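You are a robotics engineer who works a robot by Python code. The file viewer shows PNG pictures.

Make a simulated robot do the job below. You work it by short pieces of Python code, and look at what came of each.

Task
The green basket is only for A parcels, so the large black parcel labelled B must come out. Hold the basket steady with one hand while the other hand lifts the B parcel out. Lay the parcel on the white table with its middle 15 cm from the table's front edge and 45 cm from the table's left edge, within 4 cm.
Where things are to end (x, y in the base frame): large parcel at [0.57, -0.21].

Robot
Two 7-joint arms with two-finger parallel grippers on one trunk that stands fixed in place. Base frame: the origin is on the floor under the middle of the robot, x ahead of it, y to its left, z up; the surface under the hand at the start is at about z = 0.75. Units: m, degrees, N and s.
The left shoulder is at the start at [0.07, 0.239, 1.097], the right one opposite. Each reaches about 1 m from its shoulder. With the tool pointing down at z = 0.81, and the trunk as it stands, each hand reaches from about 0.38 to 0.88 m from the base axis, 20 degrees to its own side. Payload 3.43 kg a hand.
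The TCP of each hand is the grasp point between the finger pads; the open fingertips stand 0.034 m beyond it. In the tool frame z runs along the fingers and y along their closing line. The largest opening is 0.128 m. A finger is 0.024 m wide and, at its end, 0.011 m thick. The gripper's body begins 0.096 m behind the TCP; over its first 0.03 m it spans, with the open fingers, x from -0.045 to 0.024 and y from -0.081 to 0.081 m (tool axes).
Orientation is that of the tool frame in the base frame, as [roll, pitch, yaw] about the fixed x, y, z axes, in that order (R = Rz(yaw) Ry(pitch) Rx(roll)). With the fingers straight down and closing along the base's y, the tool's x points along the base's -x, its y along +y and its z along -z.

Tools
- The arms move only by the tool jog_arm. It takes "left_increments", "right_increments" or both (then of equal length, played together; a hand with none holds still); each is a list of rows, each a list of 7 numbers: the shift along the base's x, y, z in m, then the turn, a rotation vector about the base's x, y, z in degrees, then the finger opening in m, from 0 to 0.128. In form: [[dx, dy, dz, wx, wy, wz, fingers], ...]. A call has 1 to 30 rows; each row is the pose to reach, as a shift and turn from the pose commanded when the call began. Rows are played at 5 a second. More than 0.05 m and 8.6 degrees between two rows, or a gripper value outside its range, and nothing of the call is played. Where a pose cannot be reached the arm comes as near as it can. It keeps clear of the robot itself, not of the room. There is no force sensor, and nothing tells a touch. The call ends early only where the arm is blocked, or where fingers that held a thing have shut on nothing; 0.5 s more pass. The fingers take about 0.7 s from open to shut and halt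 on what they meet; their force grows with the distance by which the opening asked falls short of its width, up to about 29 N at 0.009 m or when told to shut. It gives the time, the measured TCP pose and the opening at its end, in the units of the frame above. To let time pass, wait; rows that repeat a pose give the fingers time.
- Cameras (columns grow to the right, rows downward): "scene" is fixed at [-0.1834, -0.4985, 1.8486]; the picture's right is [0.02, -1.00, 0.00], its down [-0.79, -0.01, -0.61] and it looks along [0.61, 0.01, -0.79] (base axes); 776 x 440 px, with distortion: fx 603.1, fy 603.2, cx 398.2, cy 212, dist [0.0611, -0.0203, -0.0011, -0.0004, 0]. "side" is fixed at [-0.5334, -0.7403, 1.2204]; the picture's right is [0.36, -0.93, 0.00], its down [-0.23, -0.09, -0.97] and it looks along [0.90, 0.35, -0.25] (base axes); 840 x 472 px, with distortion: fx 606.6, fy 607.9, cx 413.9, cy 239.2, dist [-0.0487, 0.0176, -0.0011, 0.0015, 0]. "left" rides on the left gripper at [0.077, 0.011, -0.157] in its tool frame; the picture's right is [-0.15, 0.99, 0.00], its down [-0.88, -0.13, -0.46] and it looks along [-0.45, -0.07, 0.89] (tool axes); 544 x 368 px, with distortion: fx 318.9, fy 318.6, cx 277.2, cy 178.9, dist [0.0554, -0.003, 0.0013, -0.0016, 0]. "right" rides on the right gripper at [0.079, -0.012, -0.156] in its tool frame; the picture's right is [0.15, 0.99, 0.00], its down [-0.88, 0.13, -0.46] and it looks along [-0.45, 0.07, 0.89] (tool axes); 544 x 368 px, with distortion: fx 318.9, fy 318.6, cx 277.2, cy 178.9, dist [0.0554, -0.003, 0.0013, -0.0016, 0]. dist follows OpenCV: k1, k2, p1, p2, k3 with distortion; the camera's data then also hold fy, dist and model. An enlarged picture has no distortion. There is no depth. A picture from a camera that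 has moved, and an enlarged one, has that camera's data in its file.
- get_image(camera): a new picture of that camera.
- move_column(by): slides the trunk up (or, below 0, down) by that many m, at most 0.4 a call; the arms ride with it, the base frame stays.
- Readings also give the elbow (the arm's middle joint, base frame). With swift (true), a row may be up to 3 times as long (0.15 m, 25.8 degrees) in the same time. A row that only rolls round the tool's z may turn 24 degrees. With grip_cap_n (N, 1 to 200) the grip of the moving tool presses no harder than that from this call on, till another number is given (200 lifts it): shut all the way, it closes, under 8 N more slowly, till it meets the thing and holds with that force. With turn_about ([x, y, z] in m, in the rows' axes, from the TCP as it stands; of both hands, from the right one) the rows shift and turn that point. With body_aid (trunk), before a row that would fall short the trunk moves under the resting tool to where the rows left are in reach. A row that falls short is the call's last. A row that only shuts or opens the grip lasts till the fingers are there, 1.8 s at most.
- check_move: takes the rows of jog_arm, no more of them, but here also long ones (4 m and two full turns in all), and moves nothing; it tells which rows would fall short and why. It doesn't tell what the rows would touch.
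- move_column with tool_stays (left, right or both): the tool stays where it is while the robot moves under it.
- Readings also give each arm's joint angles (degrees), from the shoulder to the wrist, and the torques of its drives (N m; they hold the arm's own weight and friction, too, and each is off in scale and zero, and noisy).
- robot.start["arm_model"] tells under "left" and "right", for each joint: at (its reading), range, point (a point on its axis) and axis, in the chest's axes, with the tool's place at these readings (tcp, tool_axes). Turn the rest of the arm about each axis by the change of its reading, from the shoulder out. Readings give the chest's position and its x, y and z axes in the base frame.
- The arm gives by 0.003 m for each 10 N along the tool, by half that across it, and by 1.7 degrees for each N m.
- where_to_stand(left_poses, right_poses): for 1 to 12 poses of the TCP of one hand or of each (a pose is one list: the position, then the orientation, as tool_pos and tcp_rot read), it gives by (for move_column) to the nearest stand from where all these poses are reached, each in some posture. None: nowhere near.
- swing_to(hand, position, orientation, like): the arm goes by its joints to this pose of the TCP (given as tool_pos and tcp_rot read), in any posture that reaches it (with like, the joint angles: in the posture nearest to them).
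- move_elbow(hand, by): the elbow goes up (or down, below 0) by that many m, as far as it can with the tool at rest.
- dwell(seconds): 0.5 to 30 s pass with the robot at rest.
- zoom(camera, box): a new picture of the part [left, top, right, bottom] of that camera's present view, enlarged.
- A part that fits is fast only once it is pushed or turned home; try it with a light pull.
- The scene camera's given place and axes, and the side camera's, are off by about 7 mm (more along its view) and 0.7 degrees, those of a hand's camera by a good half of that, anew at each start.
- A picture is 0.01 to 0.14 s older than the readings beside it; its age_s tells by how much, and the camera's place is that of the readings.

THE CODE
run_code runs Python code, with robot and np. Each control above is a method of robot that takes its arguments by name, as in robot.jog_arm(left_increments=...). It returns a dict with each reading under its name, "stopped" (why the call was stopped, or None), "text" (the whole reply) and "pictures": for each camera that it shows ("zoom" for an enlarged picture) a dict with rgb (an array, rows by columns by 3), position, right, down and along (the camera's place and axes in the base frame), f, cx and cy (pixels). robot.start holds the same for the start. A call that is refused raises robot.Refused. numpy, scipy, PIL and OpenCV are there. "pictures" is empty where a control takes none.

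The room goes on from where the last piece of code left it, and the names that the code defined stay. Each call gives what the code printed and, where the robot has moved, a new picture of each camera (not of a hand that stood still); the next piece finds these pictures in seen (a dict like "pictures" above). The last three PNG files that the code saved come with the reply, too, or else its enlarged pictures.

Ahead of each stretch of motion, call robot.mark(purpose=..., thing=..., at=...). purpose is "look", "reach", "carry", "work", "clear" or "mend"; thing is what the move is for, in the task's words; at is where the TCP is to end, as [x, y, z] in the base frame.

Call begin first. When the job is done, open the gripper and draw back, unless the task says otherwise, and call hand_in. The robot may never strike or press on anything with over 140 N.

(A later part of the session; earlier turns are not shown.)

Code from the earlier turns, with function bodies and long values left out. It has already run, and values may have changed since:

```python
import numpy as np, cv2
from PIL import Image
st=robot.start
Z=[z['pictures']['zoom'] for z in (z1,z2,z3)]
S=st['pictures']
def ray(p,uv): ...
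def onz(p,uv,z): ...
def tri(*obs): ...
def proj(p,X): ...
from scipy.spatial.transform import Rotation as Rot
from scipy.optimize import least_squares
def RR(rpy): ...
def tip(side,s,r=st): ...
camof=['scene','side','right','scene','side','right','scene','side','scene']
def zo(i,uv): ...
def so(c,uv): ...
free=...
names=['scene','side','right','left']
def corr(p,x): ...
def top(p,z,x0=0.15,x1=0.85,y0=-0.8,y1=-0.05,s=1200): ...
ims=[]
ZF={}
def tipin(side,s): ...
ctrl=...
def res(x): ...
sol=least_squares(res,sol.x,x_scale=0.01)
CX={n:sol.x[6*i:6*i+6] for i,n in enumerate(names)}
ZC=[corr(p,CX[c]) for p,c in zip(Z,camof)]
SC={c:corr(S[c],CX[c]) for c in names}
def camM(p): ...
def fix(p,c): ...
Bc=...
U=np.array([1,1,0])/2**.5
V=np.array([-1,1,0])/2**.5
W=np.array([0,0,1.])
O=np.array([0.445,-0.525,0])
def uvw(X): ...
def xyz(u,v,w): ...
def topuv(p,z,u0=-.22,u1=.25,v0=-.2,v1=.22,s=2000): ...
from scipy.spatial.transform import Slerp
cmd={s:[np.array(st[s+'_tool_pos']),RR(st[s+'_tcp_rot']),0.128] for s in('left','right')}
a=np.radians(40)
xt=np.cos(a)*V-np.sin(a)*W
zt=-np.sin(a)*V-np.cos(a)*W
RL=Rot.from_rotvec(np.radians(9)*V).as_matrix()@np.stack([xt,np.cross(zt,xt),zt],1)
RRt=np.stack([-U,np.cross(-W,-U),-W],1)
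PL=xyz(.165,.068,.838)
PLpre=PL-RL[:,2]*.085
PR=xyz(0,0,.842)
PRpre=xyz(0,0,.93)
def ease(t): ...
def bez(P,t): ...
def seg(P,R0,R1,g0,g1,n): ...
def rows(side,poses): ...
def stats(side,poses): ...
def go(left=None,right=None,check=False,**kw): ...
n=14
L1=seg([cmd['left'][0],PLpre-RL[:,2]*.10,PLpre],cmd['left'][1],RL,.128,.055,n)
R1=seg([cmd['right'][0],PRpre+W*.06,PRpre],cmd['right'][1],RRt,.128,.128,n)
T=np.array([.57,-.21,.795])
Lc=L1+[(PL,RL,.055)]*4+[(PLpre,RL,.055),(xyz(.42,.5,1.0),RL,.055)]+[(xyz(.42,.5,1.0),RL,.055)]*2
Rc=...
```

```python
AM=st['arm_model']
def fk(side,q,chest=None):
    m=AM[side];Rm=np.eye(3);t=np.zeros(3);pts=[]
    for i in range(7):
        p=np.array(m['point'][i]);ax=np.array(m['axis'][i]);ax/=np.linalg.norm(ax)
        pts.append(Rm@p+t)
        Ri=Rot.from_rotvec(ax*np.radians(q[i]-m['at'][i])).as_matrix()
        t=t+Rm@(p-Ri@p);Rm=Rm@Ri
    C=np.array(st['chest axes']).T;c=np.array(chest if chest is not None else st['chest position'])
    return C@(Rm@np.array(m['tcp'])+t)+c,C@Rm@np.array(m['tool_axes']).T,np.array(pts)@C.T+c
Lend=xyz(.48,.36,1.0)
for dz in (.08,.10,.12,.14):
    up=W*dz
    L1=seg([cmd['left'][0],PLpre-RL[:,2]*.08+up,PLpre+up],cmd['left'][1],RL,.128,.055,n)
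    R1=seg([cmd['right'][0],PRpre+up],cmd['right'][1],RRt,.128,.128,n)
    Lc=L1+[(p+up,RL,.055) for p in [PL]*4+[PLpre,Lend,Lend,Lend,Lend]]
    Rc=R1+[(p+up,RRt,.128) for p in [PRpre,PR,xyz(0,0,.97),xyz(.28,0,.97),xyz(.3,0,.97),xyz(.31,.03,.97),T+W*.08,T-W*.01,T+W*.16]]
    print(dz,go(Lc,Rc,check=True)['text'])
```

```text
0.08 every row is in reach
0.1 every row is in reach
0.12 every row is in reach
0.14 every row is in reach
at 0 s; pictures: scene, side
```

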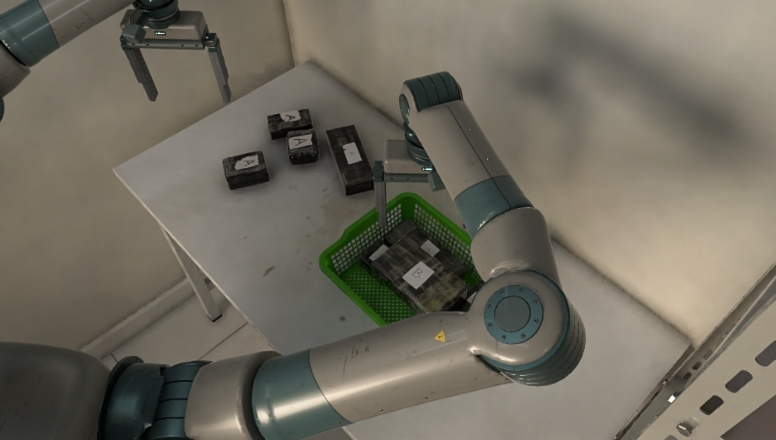

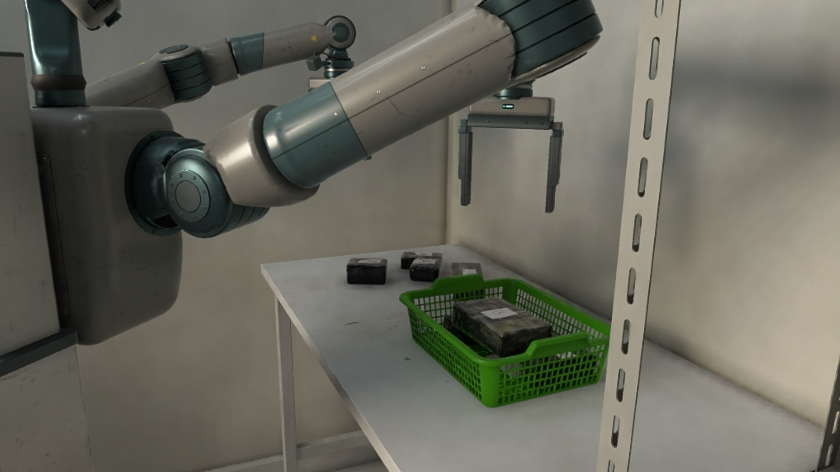

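```python
robot.mark(purpose='reach',thing='green basket',at=PL.round(3).tolist())
r=robot.move_column(by=-0.10);print(r['text'])
for s in cmd: cmd[s][0]=cmd[s][0]-W*.10
assert r['stopped'] is None
assert all(np.linalg.norm(cmd[s][0]-r[s+'_tool_pos'])<.006 for s in cmd)
n=13
L1=seg([cmd['left'][0],PLpre-RL[:,2]*.08,PLpre],cmd['left'][1],RL,.128,.055,n)
R1=seg([cmd['right'][0],PRpre],cmd['right'][1],RRt,.128,.128,n)
print(stats('left',L1))
r1=go(L1,R1)
print(PLpre,PRpre,Rot.from_matrix(RL).as_euler('xyz',degrees=True))
```

```text
clock: 1.9
left_tool_pos: [0.6901, -0.084, 0.995]
left_tcp_rot: [179.9, 0.0, 180.0]
left_opening: 0.1282
left_joint angles: [110.2, -6.2, -87.9, 44.7, -75.5, 103.9, -126.9]
left_joint torques: [28.3, 2.73, 2.71, -0.03, -0.02, -0.48, 0.36]
left_elbow: [0.4665, 0.1589, 1.1424]
right_tool_pos: [0.4263, -0.5301, 0.9652]
right_tcp_rot: [179.8, -0.1, -179.9]
right_opening: 0.1281
right_joint angles: [1.3, 116.2, 8.1, 109.6, 117.7, -89.4, 21.0]
right_joint torques: [9.46, 16.71, 10.93, -1.28, 0.04, 0.07, 0.21]
right_elbow: [0.0978, -0.6225, 1.192]
trunk travel left (down, up): [-0.477, 0.463]
chest position: [0.004, -0.0017, 0.9954]
chest axes: [[1.0, 0.0, -0.0034], [0.0, 1.0, 0.0023], [0.0034, -0.0023, 1.0]]
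(np.float64(0.046768668410729526), np.float64(6.652867224115536))
clock: 5.6
left_tool_pos: [0.4799, -0.3119, 0.9017]
left_tcp_rot: [-168.3, 39.2, 142.6]
left_opening: 0.0564
left_joint angles: [104.6, -8.5, -89.4, 102.0, -112.5, 64.1, -101.5]
left_joint torques: [23.58, 1.94, 5.52, 0.14, -0.49, -0.77, 0.12]
left_elbow: [0.4757, 0.1428, 1.1]
right_tool_pos: [0.4413, -0.5248, 0.9311]
right_tcp_rot: [179.9, 0.1, -134.8]
right_opening: 0.1281
right_joint angles: [-6.4, 111.6, 15.1, 110.5, 112.8, -89.6, -20.6]
right_joint torques: [10.66, 17.57, 12.28, -0.6, 0.29, 0.04, 0.25]
right_elbow: [0.1206, -0.6344, 1.155]
left joints allow a turn about the tool's z of: [80.0, -230.0]
right joints allow a turn about the tool's z of: [220.0, -150.0]
trunk travel left (down, up): [-0.477, 0.463]
chest position: [0.0037, -0.0021, 0.9954]
chest axes: [[1.0, 0.0, -0.0031], [0.0, 1.0, 0.0027], [0.0031, -0.0027, 1.0]]
[ 0.48215782 -0.31440735  0.90231212] [ 0.445 -0.525  0.93 ] [-168.31834234   39.41062712  142.4781246 ]
at 6 s; pictures: scene, right, left, side
```

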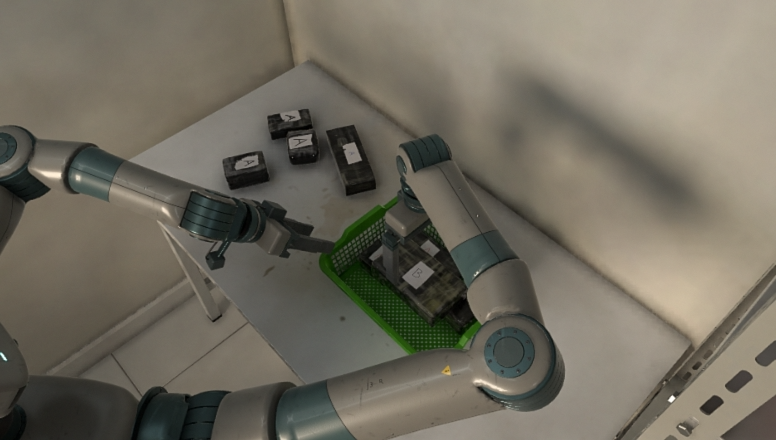

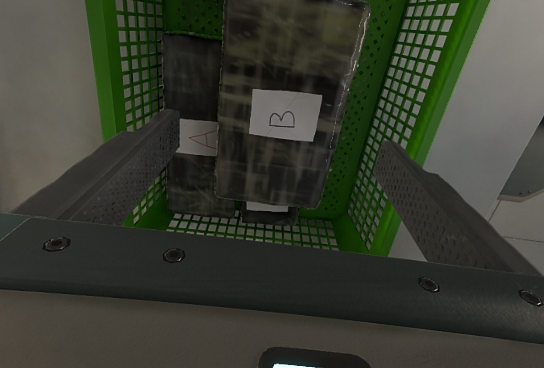

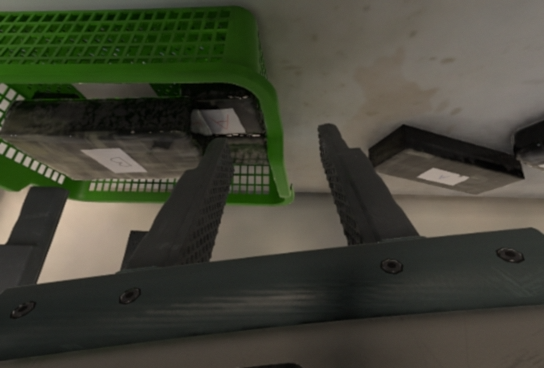

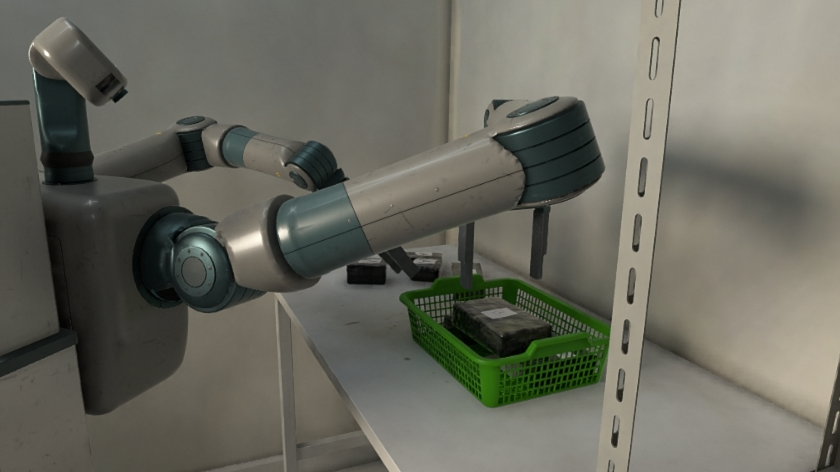

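```python
P1={c:fix(seen[c],c) for c in seen if c in names}
def overlay(p,lines,sc=2):
    im=cv2.resize(np.clip(p['rgb']*1.6,0,255).astype(np.uint8),None,fx=sc,fy=sc,interpolation=cv2.INTER_CUBIC)
    for L,col in lines:
        L=np.array(L);Q=np.vstack([np.linspace(a,b,10) for a,b in zip(L,L[1:])])
        cv2.polylines(im,[((proj(p,Q)+.5)*sc-.5).round().astype(np.int32)],False,col,1)
    return im
def rect(u0,u1,v0,v1,z): return [xyz(u0,v0,z),xyz(u1,v0,z),xyz(u1,v1,z),xyz(u0,v1,z),xyz(u0,v0,z)]
def pads(p,R,g): return [(np.array([[-.012,s*g/2,-.03],[-.012,s*g/2,.034],[.012,s*g/2,.034],[.012,s*g/2,-.03]])@R.T+p,(0,255,255)) for s in(-1,1)]
base=[(rect(-.085,.085,-.049,.049,.841),(255,0,0)),(rect(-.085,.085,-.049,.049,.80),(255,0,255)),(rect(-.163,.173,-.142,.129,.837),(255,255,0))]
zl=fix(robot.zoom(camera='left',box=[0,0,380,257])['pictures']['zoom'],'left')
Image.fromarray(overlay(zl,base+pads(PL,RL,.056)+pads(np.array(r1['left_tool_pos']),RL,.056))).save('a.png')
Image.fromarray(overlay(P1['right'],base+pads(PR,RRt,.128)+pads(np.array(r1['right_tool_pos']),RRt,.128))).save('b.png')
zs=fix(robot.zoom(camera='side',box=[370,220,630,410])['pictures']['zoom'],'side')
Image.fromarray(overlay(zs,base+pads(np.array(r1['right_tool_pos']),RRt,.128)+pads(np.array(r1['left_tool_pos']),RL,.056),sc=1.5)).save('c.png')
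```

```text
at 6 s; pictures: a.png, b.png, c.png
```

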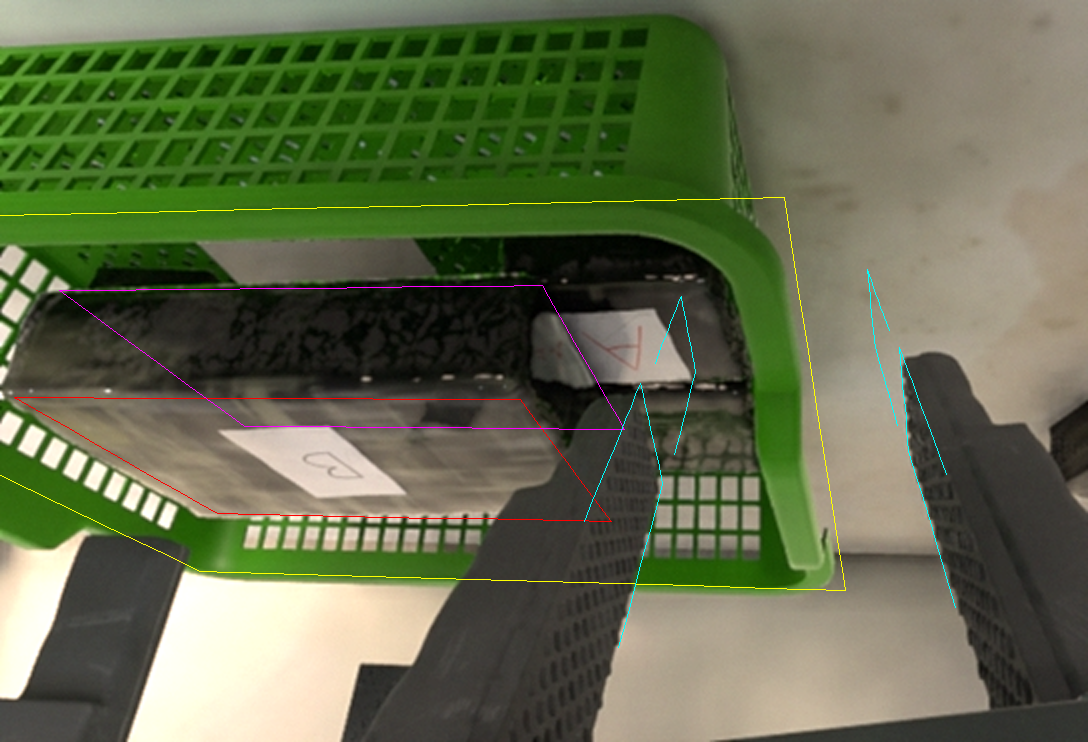

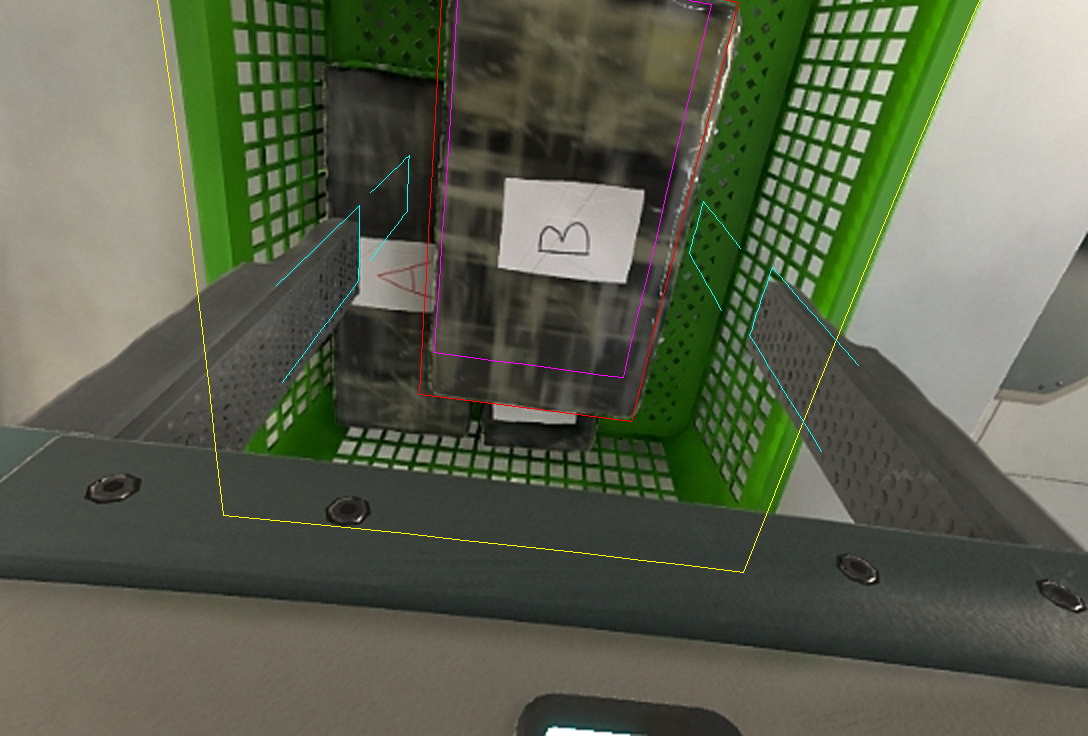

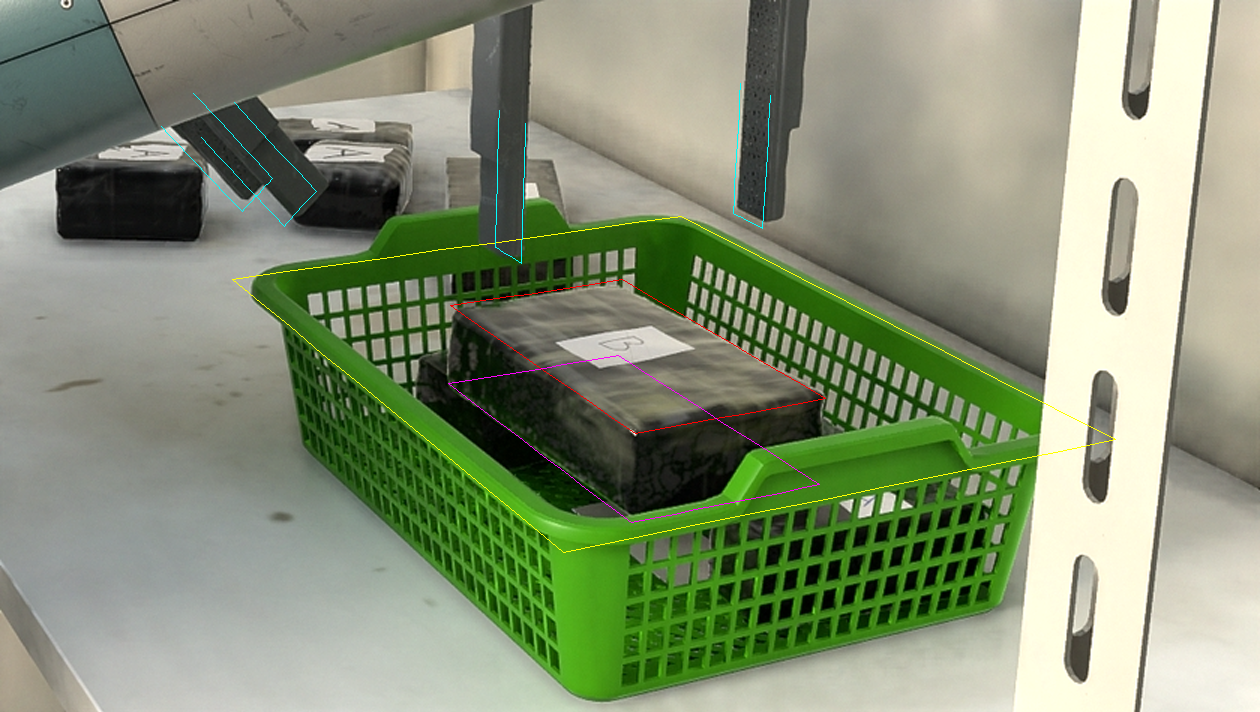

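```python
PL=xyz(.1638,.066,.838)
robot.mark(purpose='reach',thing='green basket',at=PL.round(3).tolist())
L2=seg([cmd['left'][0],PL],RL,RL,.055,.04,6)+[(PL,RL,0.0)]
r2=go(L2,grip_cap_n=18)
zl=robot.zoom(camera='left',box=[140,20,400,196])['pictures']['zoom']
Image.fromarray(np.clip(zl['rgb']*1.6,0,255).astype(np.uint8)).save('a.png')
zs=fix(robot.zoom(camera='side',box=[370,220,630,410])['pictures']['zoom'],'side')
Image.fromarray(overlay(zs,base,sc=1.5)).save('c.png')
```

```text
clock: 8.7
left_tool_pos: [0.5123, -0.36, 0.8401]
left_tcp_rot: [-168.4, 39.2, 142.7]
left_opening: 0.0137
left_joint angles: [98.6, -14.3, -94.6, 90.6, -116.9, 58.9, -105.3]
left_joint torques: [23.43, 1.73, 6.06, 1.04, -0.25, -0.71, 0.22]
left_elbow: [0.4748, 0.1031, 1.0547]
right_tool_pos: [0.4416, -0.5243, 0.9313]
right_tcp_rot: [179.9, 0.2, -134.8]
right_opening: 0.1281
right_joint angles: [-6.5, 111.7, 15.2, 110.6, 112.9, -89.5, -20.5]
right_joint torques: [11.8, 16.88, 11.84, -0.85, 0.19, -0.09, 0.18]
right_elbow: [0.1231, -0.634, 1.1588]
left joints allow a turn about the tool's z of: [80.0, -190.0]
trunk travel left (down, up): [-0.477, 0.463]
chest position: [0.0031, -0.0023, 0.9961]
chest axes: [[1.0, 0.0001, -0.0032], [0.0, 1.0, 0.0029], [0.0032, -0.0029, 1.0]]
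at 9 s; pictures: scene, left, side, a.png, c.png
```

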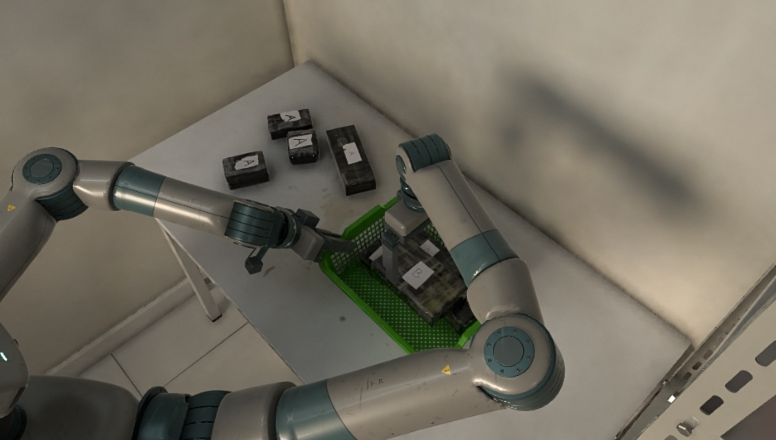

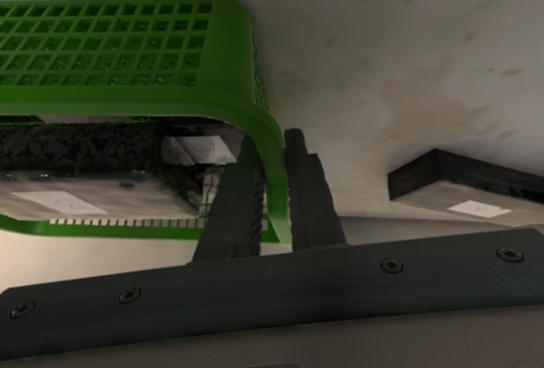

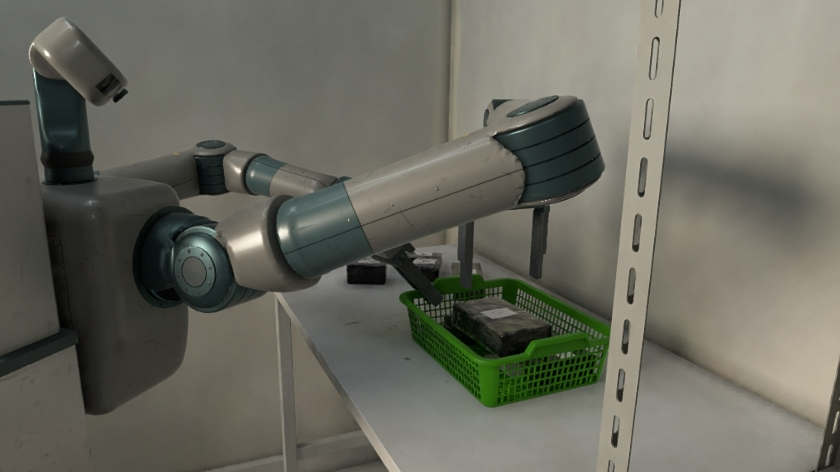

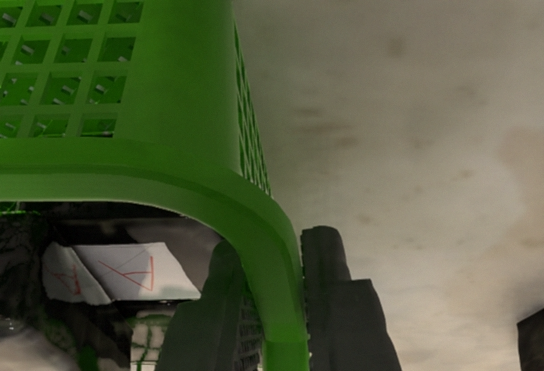

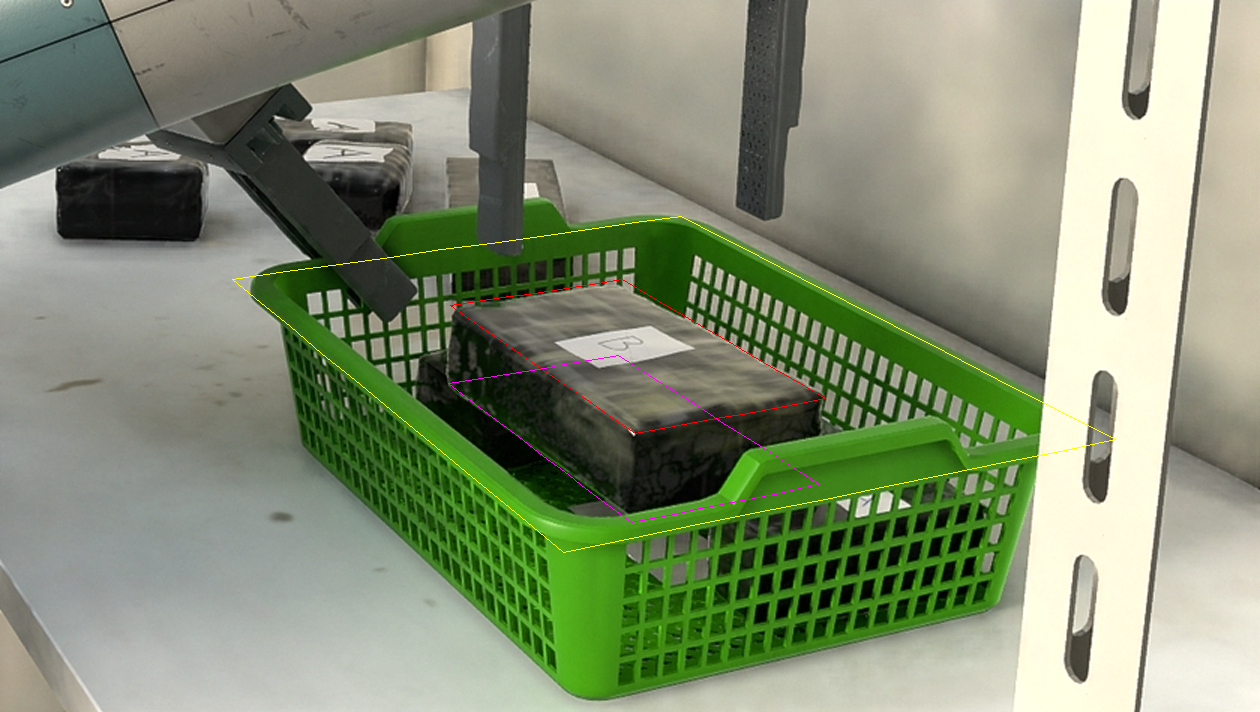

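```python
PR=xyz(.002,-.001,.840)
robot.mark(purpose='reach',thing='large black parcel labelled B',at=PR.round(3).tolist())
R2=seg([cmd['right'][0],PR],RRt,RRt,.128,.128,6)+[(PR,RRt,0.0)]
r3=go(right=R2,grip_cap_n=200)
zs=fix(robot.zoom(camera='side',box=[370,220,630,410])['pictures']['zoom'],'side')
Image.fromarray(overlay(zs,base,sc=1.5)).save('c.png')
zl=robot.get_image(camera='left')['pictures']['left']
Image.fromarray(np.clip(zl['rgb']*1.6,0,255).astype(np.uint8)).save('a.png')
```

```text
clock: 11.9
left_tool_pos: [0.5122, -0.36, 0.8401]
left_tcp_rot: [-168.5, 39.2, 142.7]
left_opening: 0.0137
left_joint angles: [98.6, -14.3, -94.6, 90.7, -116.9, 58.9, -105.2]
left_joint torques: [23.21, 1.16, 4.81, 1.26, -0.11, -0.86, 0.16]
left_elbow: [0.4748, 0.1031, 1.0547]
right_tool_pos: [0.4439, -0.521, 0.8399]
right_tcp_rot: [179.9, 0.1, -134.8]
right_opening: 0.1035
right_joint angles: [-12.3, 107.4, 11.4, 115.5, 104.7, -81.4, -17.2]
right_joint torques: [12.9, 17.49, 12.51, -1.0, 0.15, -0.24, 0.11]
right_elbow: [0.1279, -0.6455, 1.122]
right joints allow a turn about the tool's z of: [220.0, -150.0]
trunk travel left (down, up): [-0.477, 0.463]
chest position: [0.0032, -0.0024, 0.9961]
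chest axes: [[1.0, 0.0, -0.0034], [0.0, 1.0, 0.003], [0.0034, -0.003, 1.0]]
at 12 s; pictures: scene, right, side, c.png, a.png
```

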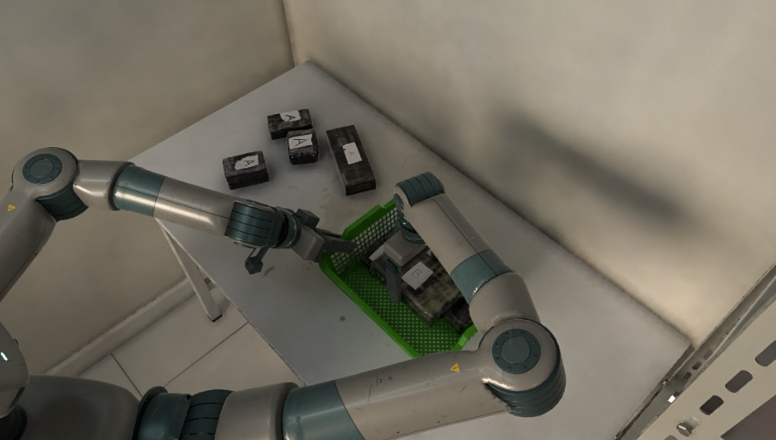

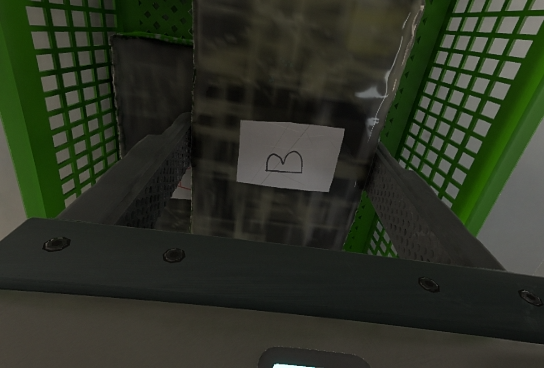

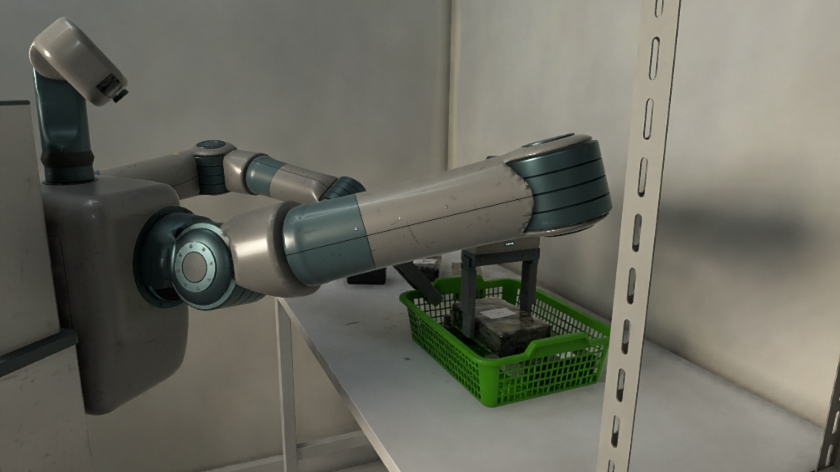

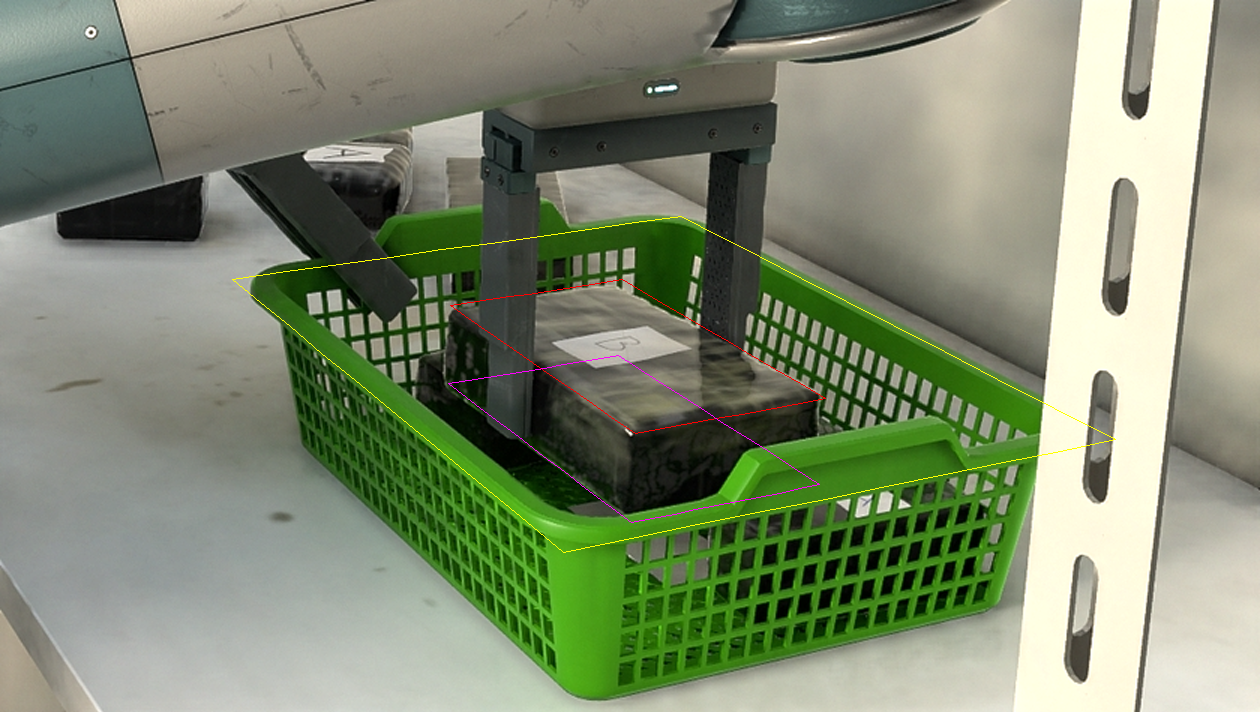

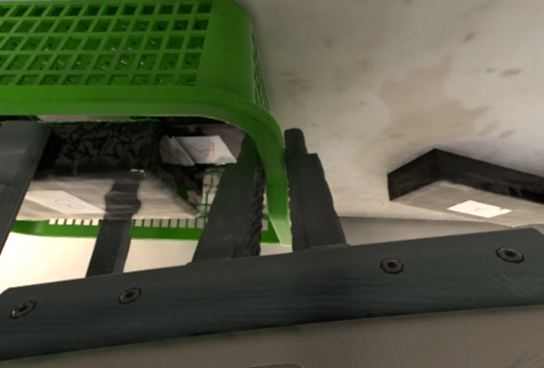

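```python
Pm=xyz(.295,-.02,.965)
R3=seg([cmd['right'][0],xyz(.002,-.003,.96),xyz(0,-.03,1.0),xyz(.10,-.035,.99),Pm],RRt,RRt,0,0,20)
print(stats('right',R3));print(uvw([p for p,_,_ in R3]))
c=go(right=R3,check=True);print(c['text'])
assert 'every row' in c['text']
robot.mark(purpose='carry',thing='large black parcel labelled B',at=Pm.round(3).tolist())
r4=go(right=R3)
zs=fix(robot.zoom(camera='side',box=[340,160,660,410])['pictures']['zoom'],'side')
Image.fromarray(overlay(zs,base[2:],sc=1.5)).save('c.png')
```

```text
(np.float64(0.03408197525628043), np.float64(0.0))
[[ 0.002  -0.0011  0.8435]
 [ 0.002  -0.0013  0.8531]
 [ 0.002  -0.002   0.8674]
 [ 0.0023 -0.0032  0.8849]
 [ 0.0032 -0.0052  0.9037]
 [ 0.0054 -0.0079  0.9225]
 [ 0.0097 -0.0113  0.9399]
 [ 0.017  -0.015   0.9548]
 [ 0.0282 -0.0187  0.9667]
 [ 0.0441 -0.0221  0.9753]
 [ 0.0649 -0.0248  0.9806]
 [ 0.0906 -0.0267  0.983 ]
 [ 0.1204 -0.0275  0.9829]
 [ 0.1532 -0.0274  0.981 ]
 [ 0.1871 -0.0264  0.9779]
 [ 0.2201 -0.0249  0.9743]
 [ 0.2497 -0.0232  0.9707]
 [ 0.2736 -0.0216  0.9677]
 [ 0.2894 -0.0204  0.9657]
 [ 0.295  -0.02    0.965 ]]
every row is in reach
clock: 16.5
left_tool_pos: [0.5123, -0.36, 0.8401]
left_tcp_rot: [-168.4, 39.2, 142.7]
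left_opening: 0.0137
left_joint angles: [98.8, -14.5, -94.6, 90.6, -116.8, 59.1, -105.2]
left_joint torques: [22.05, 0.08, 4.41, 0.48, 0.09, -0.83, 0.02]
left_elbow: [0.4715, 0.0987, 1.0543]
right_tool_pos: [0.6674, -0.3311, 0.9647]
right_tcp_rot: [-179.7, 0.1, -134.9]
right_opening: 0.1035
right_joint angles: [-47.5, 144.7, 46.9, 79.6, 125.4, -83.1, -16.0]
right_joint torques: [29.13, 6.68, 11.68, -2.69, 0.25, -0.04, 0.08]
right_elbow: [0.3524, -0.4658, 1.2255]
right joints allow a turn about the tool's z of: [190.0, -160.0]
trunk travel left (down, up): [-0.477, 0.463]
chest position: [0.0052, -0.0012, 0.9965]
chest axes: [[1.0, 0.0, -0.0045], [0.0, 1.0, 0.0023], [0.0045, -0.0023, 1.0]]
at 16 s; pictures: scene, right, side, c.png
```

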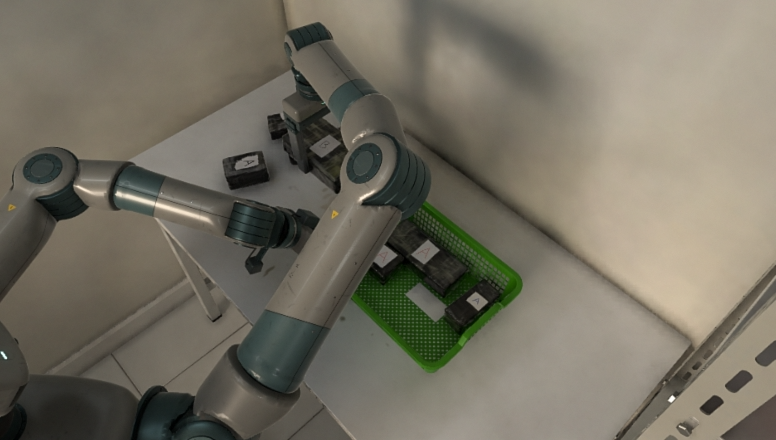

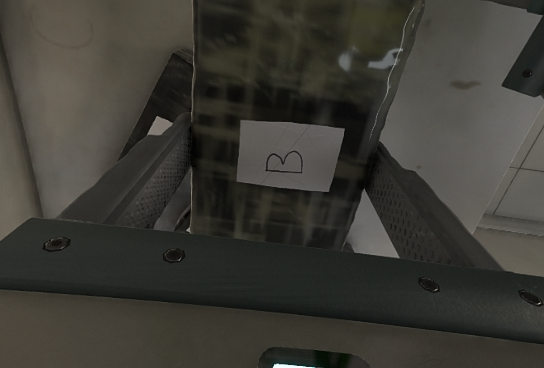

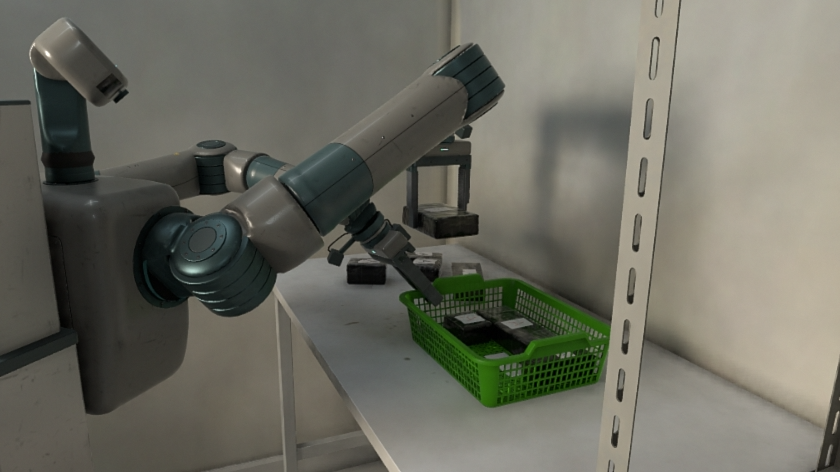

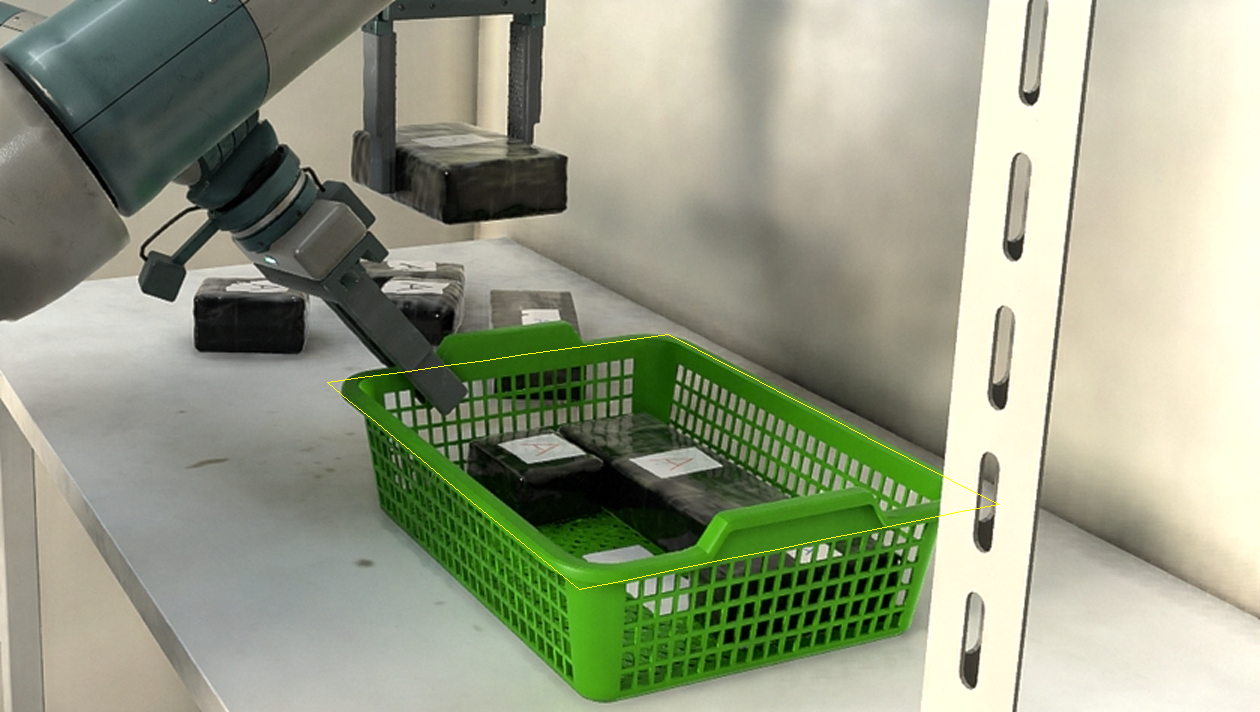

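```python
P4={c:fix(seen[c],c) for c in seen if c in names}
print('stain',tri((ZC[0],(20,263)),(SC['right'],(474,149)),(P4['right'],(464,85)),(zs,(138,308.5))))
print('spot',tri((ZC[0],(212,387)),(ZC[1],(133,301))))
zs4=zs
Lend=xyz(.45,.37,.98)
L3=[(PL,RL,.035),(PL,RL,.045)]+seg([PL,PL-RL[:,2]*.14,xyz(.25,.27,.98),Lend],RL,RL,.045,.128,15)
for i in range(2,len(L3)):
    L3[i]=(L3[i][0],RL,.045+(.128-.045)*float(ease((i-7)/8)))
print(stats('left',L3));print(np.c_[uvw([p for p,_,_ in L3]),[g for _,_,g in L3]].round(3))
c=go(left=L3,check=True);print(c['text'])
assert 'every row' in c['text']
robot.mark(purpose='clear',thing='green basket',at=Lend.round(3).tolist())
r5=go(left=L3)
zs=fix(robot.zoom(camera='side',box=[390,180,500,250])['pictures']['zoom'],'side')
t=np.array(r5['right_tool_pos']);tu=uvw(t)
Image.fromarray(overlay(zs,[(rect(tu[0]-.087,tu[0]+.085,tu[1]-.051,tu[1]+.051,tu[2]-.042),(255,0,255))]+pads(t,RRt,.1035),sc=1.5)).save('c.png')
```

```text
stain (array([ 0.503 , -0.2065,  0.751 ]), [0.0007, 0.0029, 0.0016, 0.0014])
spot (array([ 0.3914, -0.3732,  0.7531]), [0.0002, 0.0002])
(np.float64(0.04648833017500577), np.float64(0.0))
[[0.164 0.066 0.838 0.035]
 [0.164 0.066 0.838 0.045]
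 [0.164 0.07  0.842 0.045]
 [0.167 0.079 0.853 0.045]
 [0.171 0.095 0.869 0.045]
 [0.178 0.115 0.888 0.045]
 [0.189 0.14  0.907 0.045]
 [0.204 0.168 0.925 0.045]
 [0.226 0.199 0.942 0.049]
 [0.252 0.23  0.955 0.058]
 [0.284 0.261 0.965 0.071]
 [0.319 0.29  0.972 0.086]
 [0.356 0.316 0.976 0.102]
 [0.392 0.338 0.979 0.115]
 [0.422 0.355 0.98  0.124]
 [0.442 0.366 0.98  0.128]
 [0.45  0.37  0.98  0.128]]
every row is in reach
clock: 21.4
left_tool_pos: [0.5012, 0.057, 0.9819]
left_tcp_rot: [-168.0, 39.5, 142.5]
left_opening: 0.128
left_joint angles: [108.5, 44.5, -80.8, 131.8, -89.6, 63.6, -127.6]
left_joint torques: [19.22, -3.98, 4.47, -2.35, -0.11, -0.99, 0.02]
left_elbow: [0.3805, 0.5149, 1.1033]
right_tool_pos: [0.6666, -0.3294, 0.9666]
right_tcp_rot: [-179.7, 0.0, -134.9]
right_opening: 0.1035
right_joint angles: [-47.5, 144.6, 46.9, 79.6, 125.3, -83.0, -16.1]
right_joint torques: [29.93, 5.76, 11.55, -2.41, 0.11, -0.07, 0.12]
right_elbow: [0.3531, -0.4669, 1.2237]
left joints allow a turn about the tool's z of: [40.0, -300.0]
trunk travel left (down, up): [-0.477, 0.463]
chest position: [0.0047, -0.0006, 0.9961]
chest axes: [[1.0, 0.0, -0.0044], [0.0, 1.0, 0.0004], [0.0044, -0.0004, 1.0]]
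at 21 s; pictures: scene, left, side, c.png
```

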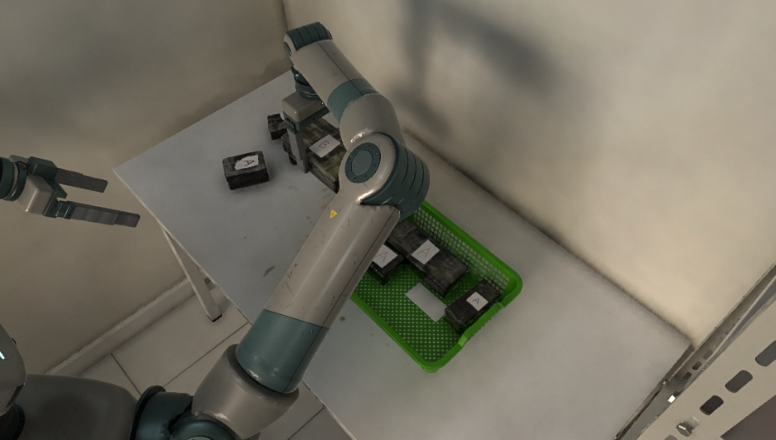

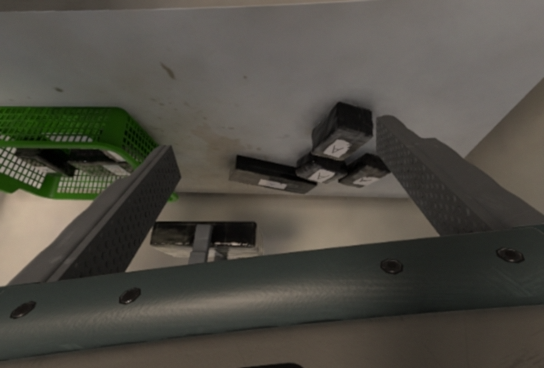

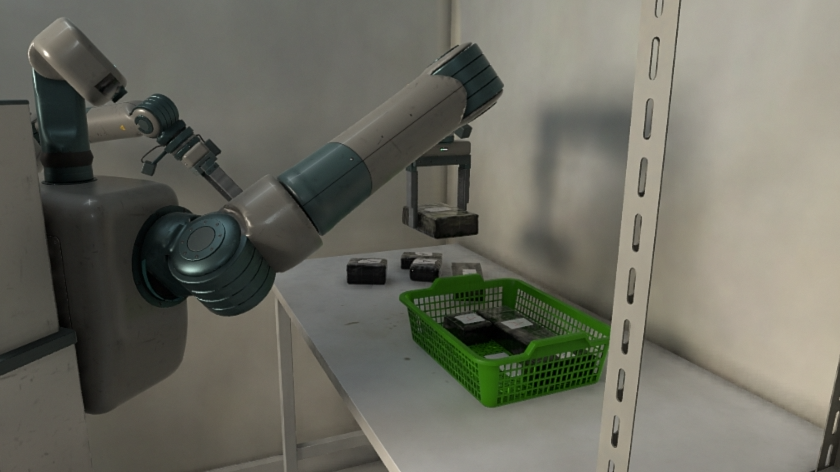

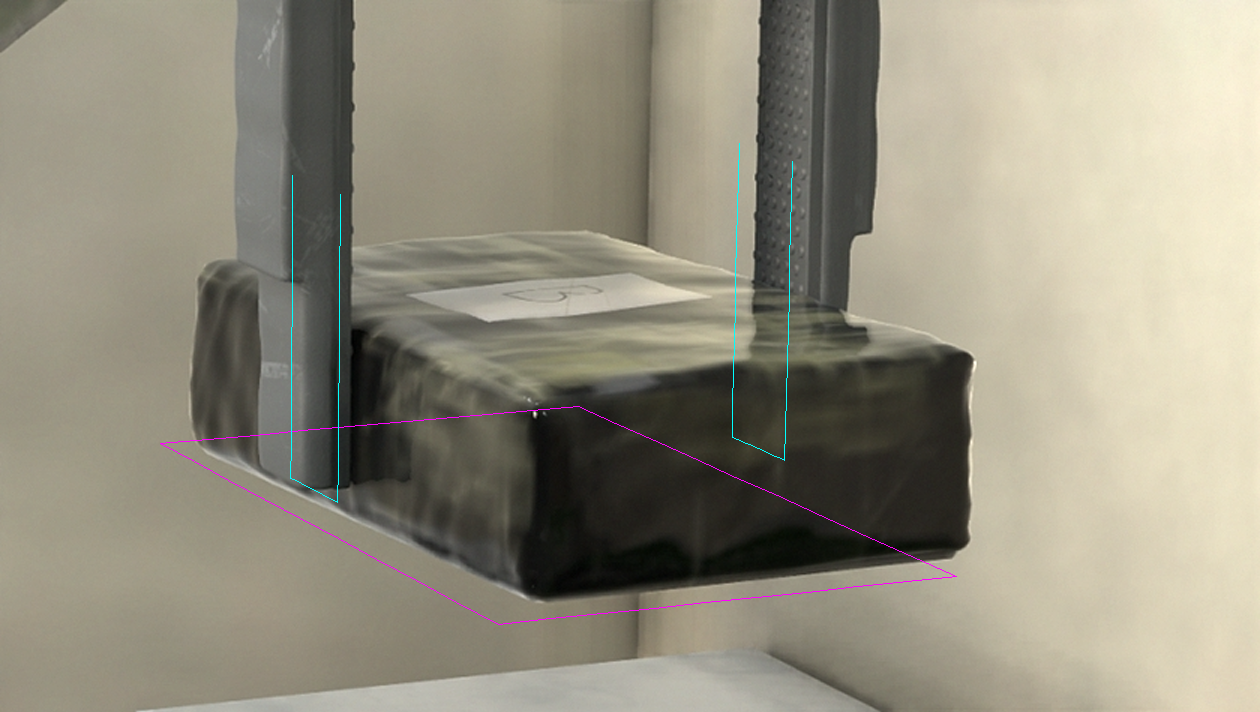

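```python
T=np.array([.571,-.210,.7905])
R4=seg([cmd['right'][0],np.r_[T[:2],.95],np.r_[T[:2],.83],T],RRt,RRt,0,0,17)
print(stats('right',R4));print(uvw([p for p,_,_ in R4]))
c=go(right=R4,check=True);print(c['text'])
assert 'every row' in c['text']
robot.mark(purpose='carry',thing='large black parcel labelled B',at=T.round(3).tolist())
r6=go(right=R4)
zl=robot.zoom(camera='left',box=[130,60,310,182])['pictures']['zoom']
Image.fromarray(cv2.resize(np.clip(zl['rgb']*1.6,0,255).astype(np.uint8),None,fx=2,fy=2)).save('a.png')
zs=fix(robot.zoom(camera='side',box=[310,255,450,345])['pictures']['zoom'],'side')
Image.fromarray(overlay(zs,[],sc=1.5)).save('c.png')
```

```text
(np.float64(0.024010756896159575), np.float64(0.0))
[[ 0.2955 -0.0154  0.9645]
 [ 0.2969 -0.003   0.9628]
 [ 0.2988  0.015   0.9593]
 [ 0.3011  0.0359  0.953 ]
 [ 0.3035  0.0575  0.9436]
 [ 0.3057  0.0777  0.9307]
 [ 0.3076  0.095   0.9148]
 [ 0.3091  0.1089  0.8966]
 [ 0.3102  0.1191  0.8771]
 [ 0.311   0.1259  0.8578]
 [ 0.3114  0.1301  0.8398]
 [ 0.3117  0.1322  0.824 ]
 [ 0.3118  0.1332  0.8113]
 [ 0.3118  0.1336  0.8018]
 [ 0.3118  0.1336  0.7954]
 [ 0.3118  0.1336  0.7917]
 [ 0.3118  0.1336  0.7905]]
every row is in reach
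clock: 25.4
left_tool_pos: [0.5011, 0.0574, 0.9823]
left_tcp_rot: [-168.0, 39.5, 142.5]
left_opening: 0.128
left_joint angles: [108.4, 44.5, -80.8, 131.7, -89.7, 63.5, -127.7]
left_joint torques: [18.54, -2.96, 3.69, -1.54, -0.26, -0.97, 0.15]
left_elbow: [0.3805, 0.5149, 1.1033]
right_tool_pos: [0.5679, -0.2068, 0.7932]
right_tcp_rot: [179.9, 0.5, -134.8]
right_opening: 0.1035
right_joint angles: [-56.5, 146.2, 47.3, 110.7, 110.2, -60.8, 16.1]
right_joint torques: [24.83, 4.25, 10.02, -1.1, -0.14, -0.07, 0.19]
right_elbow: [0.3872, -0.4566, 1.1836]
right joints allow a turn about the tool's z of: [150.0, -190.0]
trunk travel left (down, up): [-0.477, 0.463]
chest position: [0.0032, -0.0005, 0.9963]
chest axes: [[1.0, -0.0001, -0.0036], [0.0001, 1.0, 0.0], [0.0036, 0.0, 1.0]]
at 25 s; pictures: scene, right, side, a.png, c.png
```

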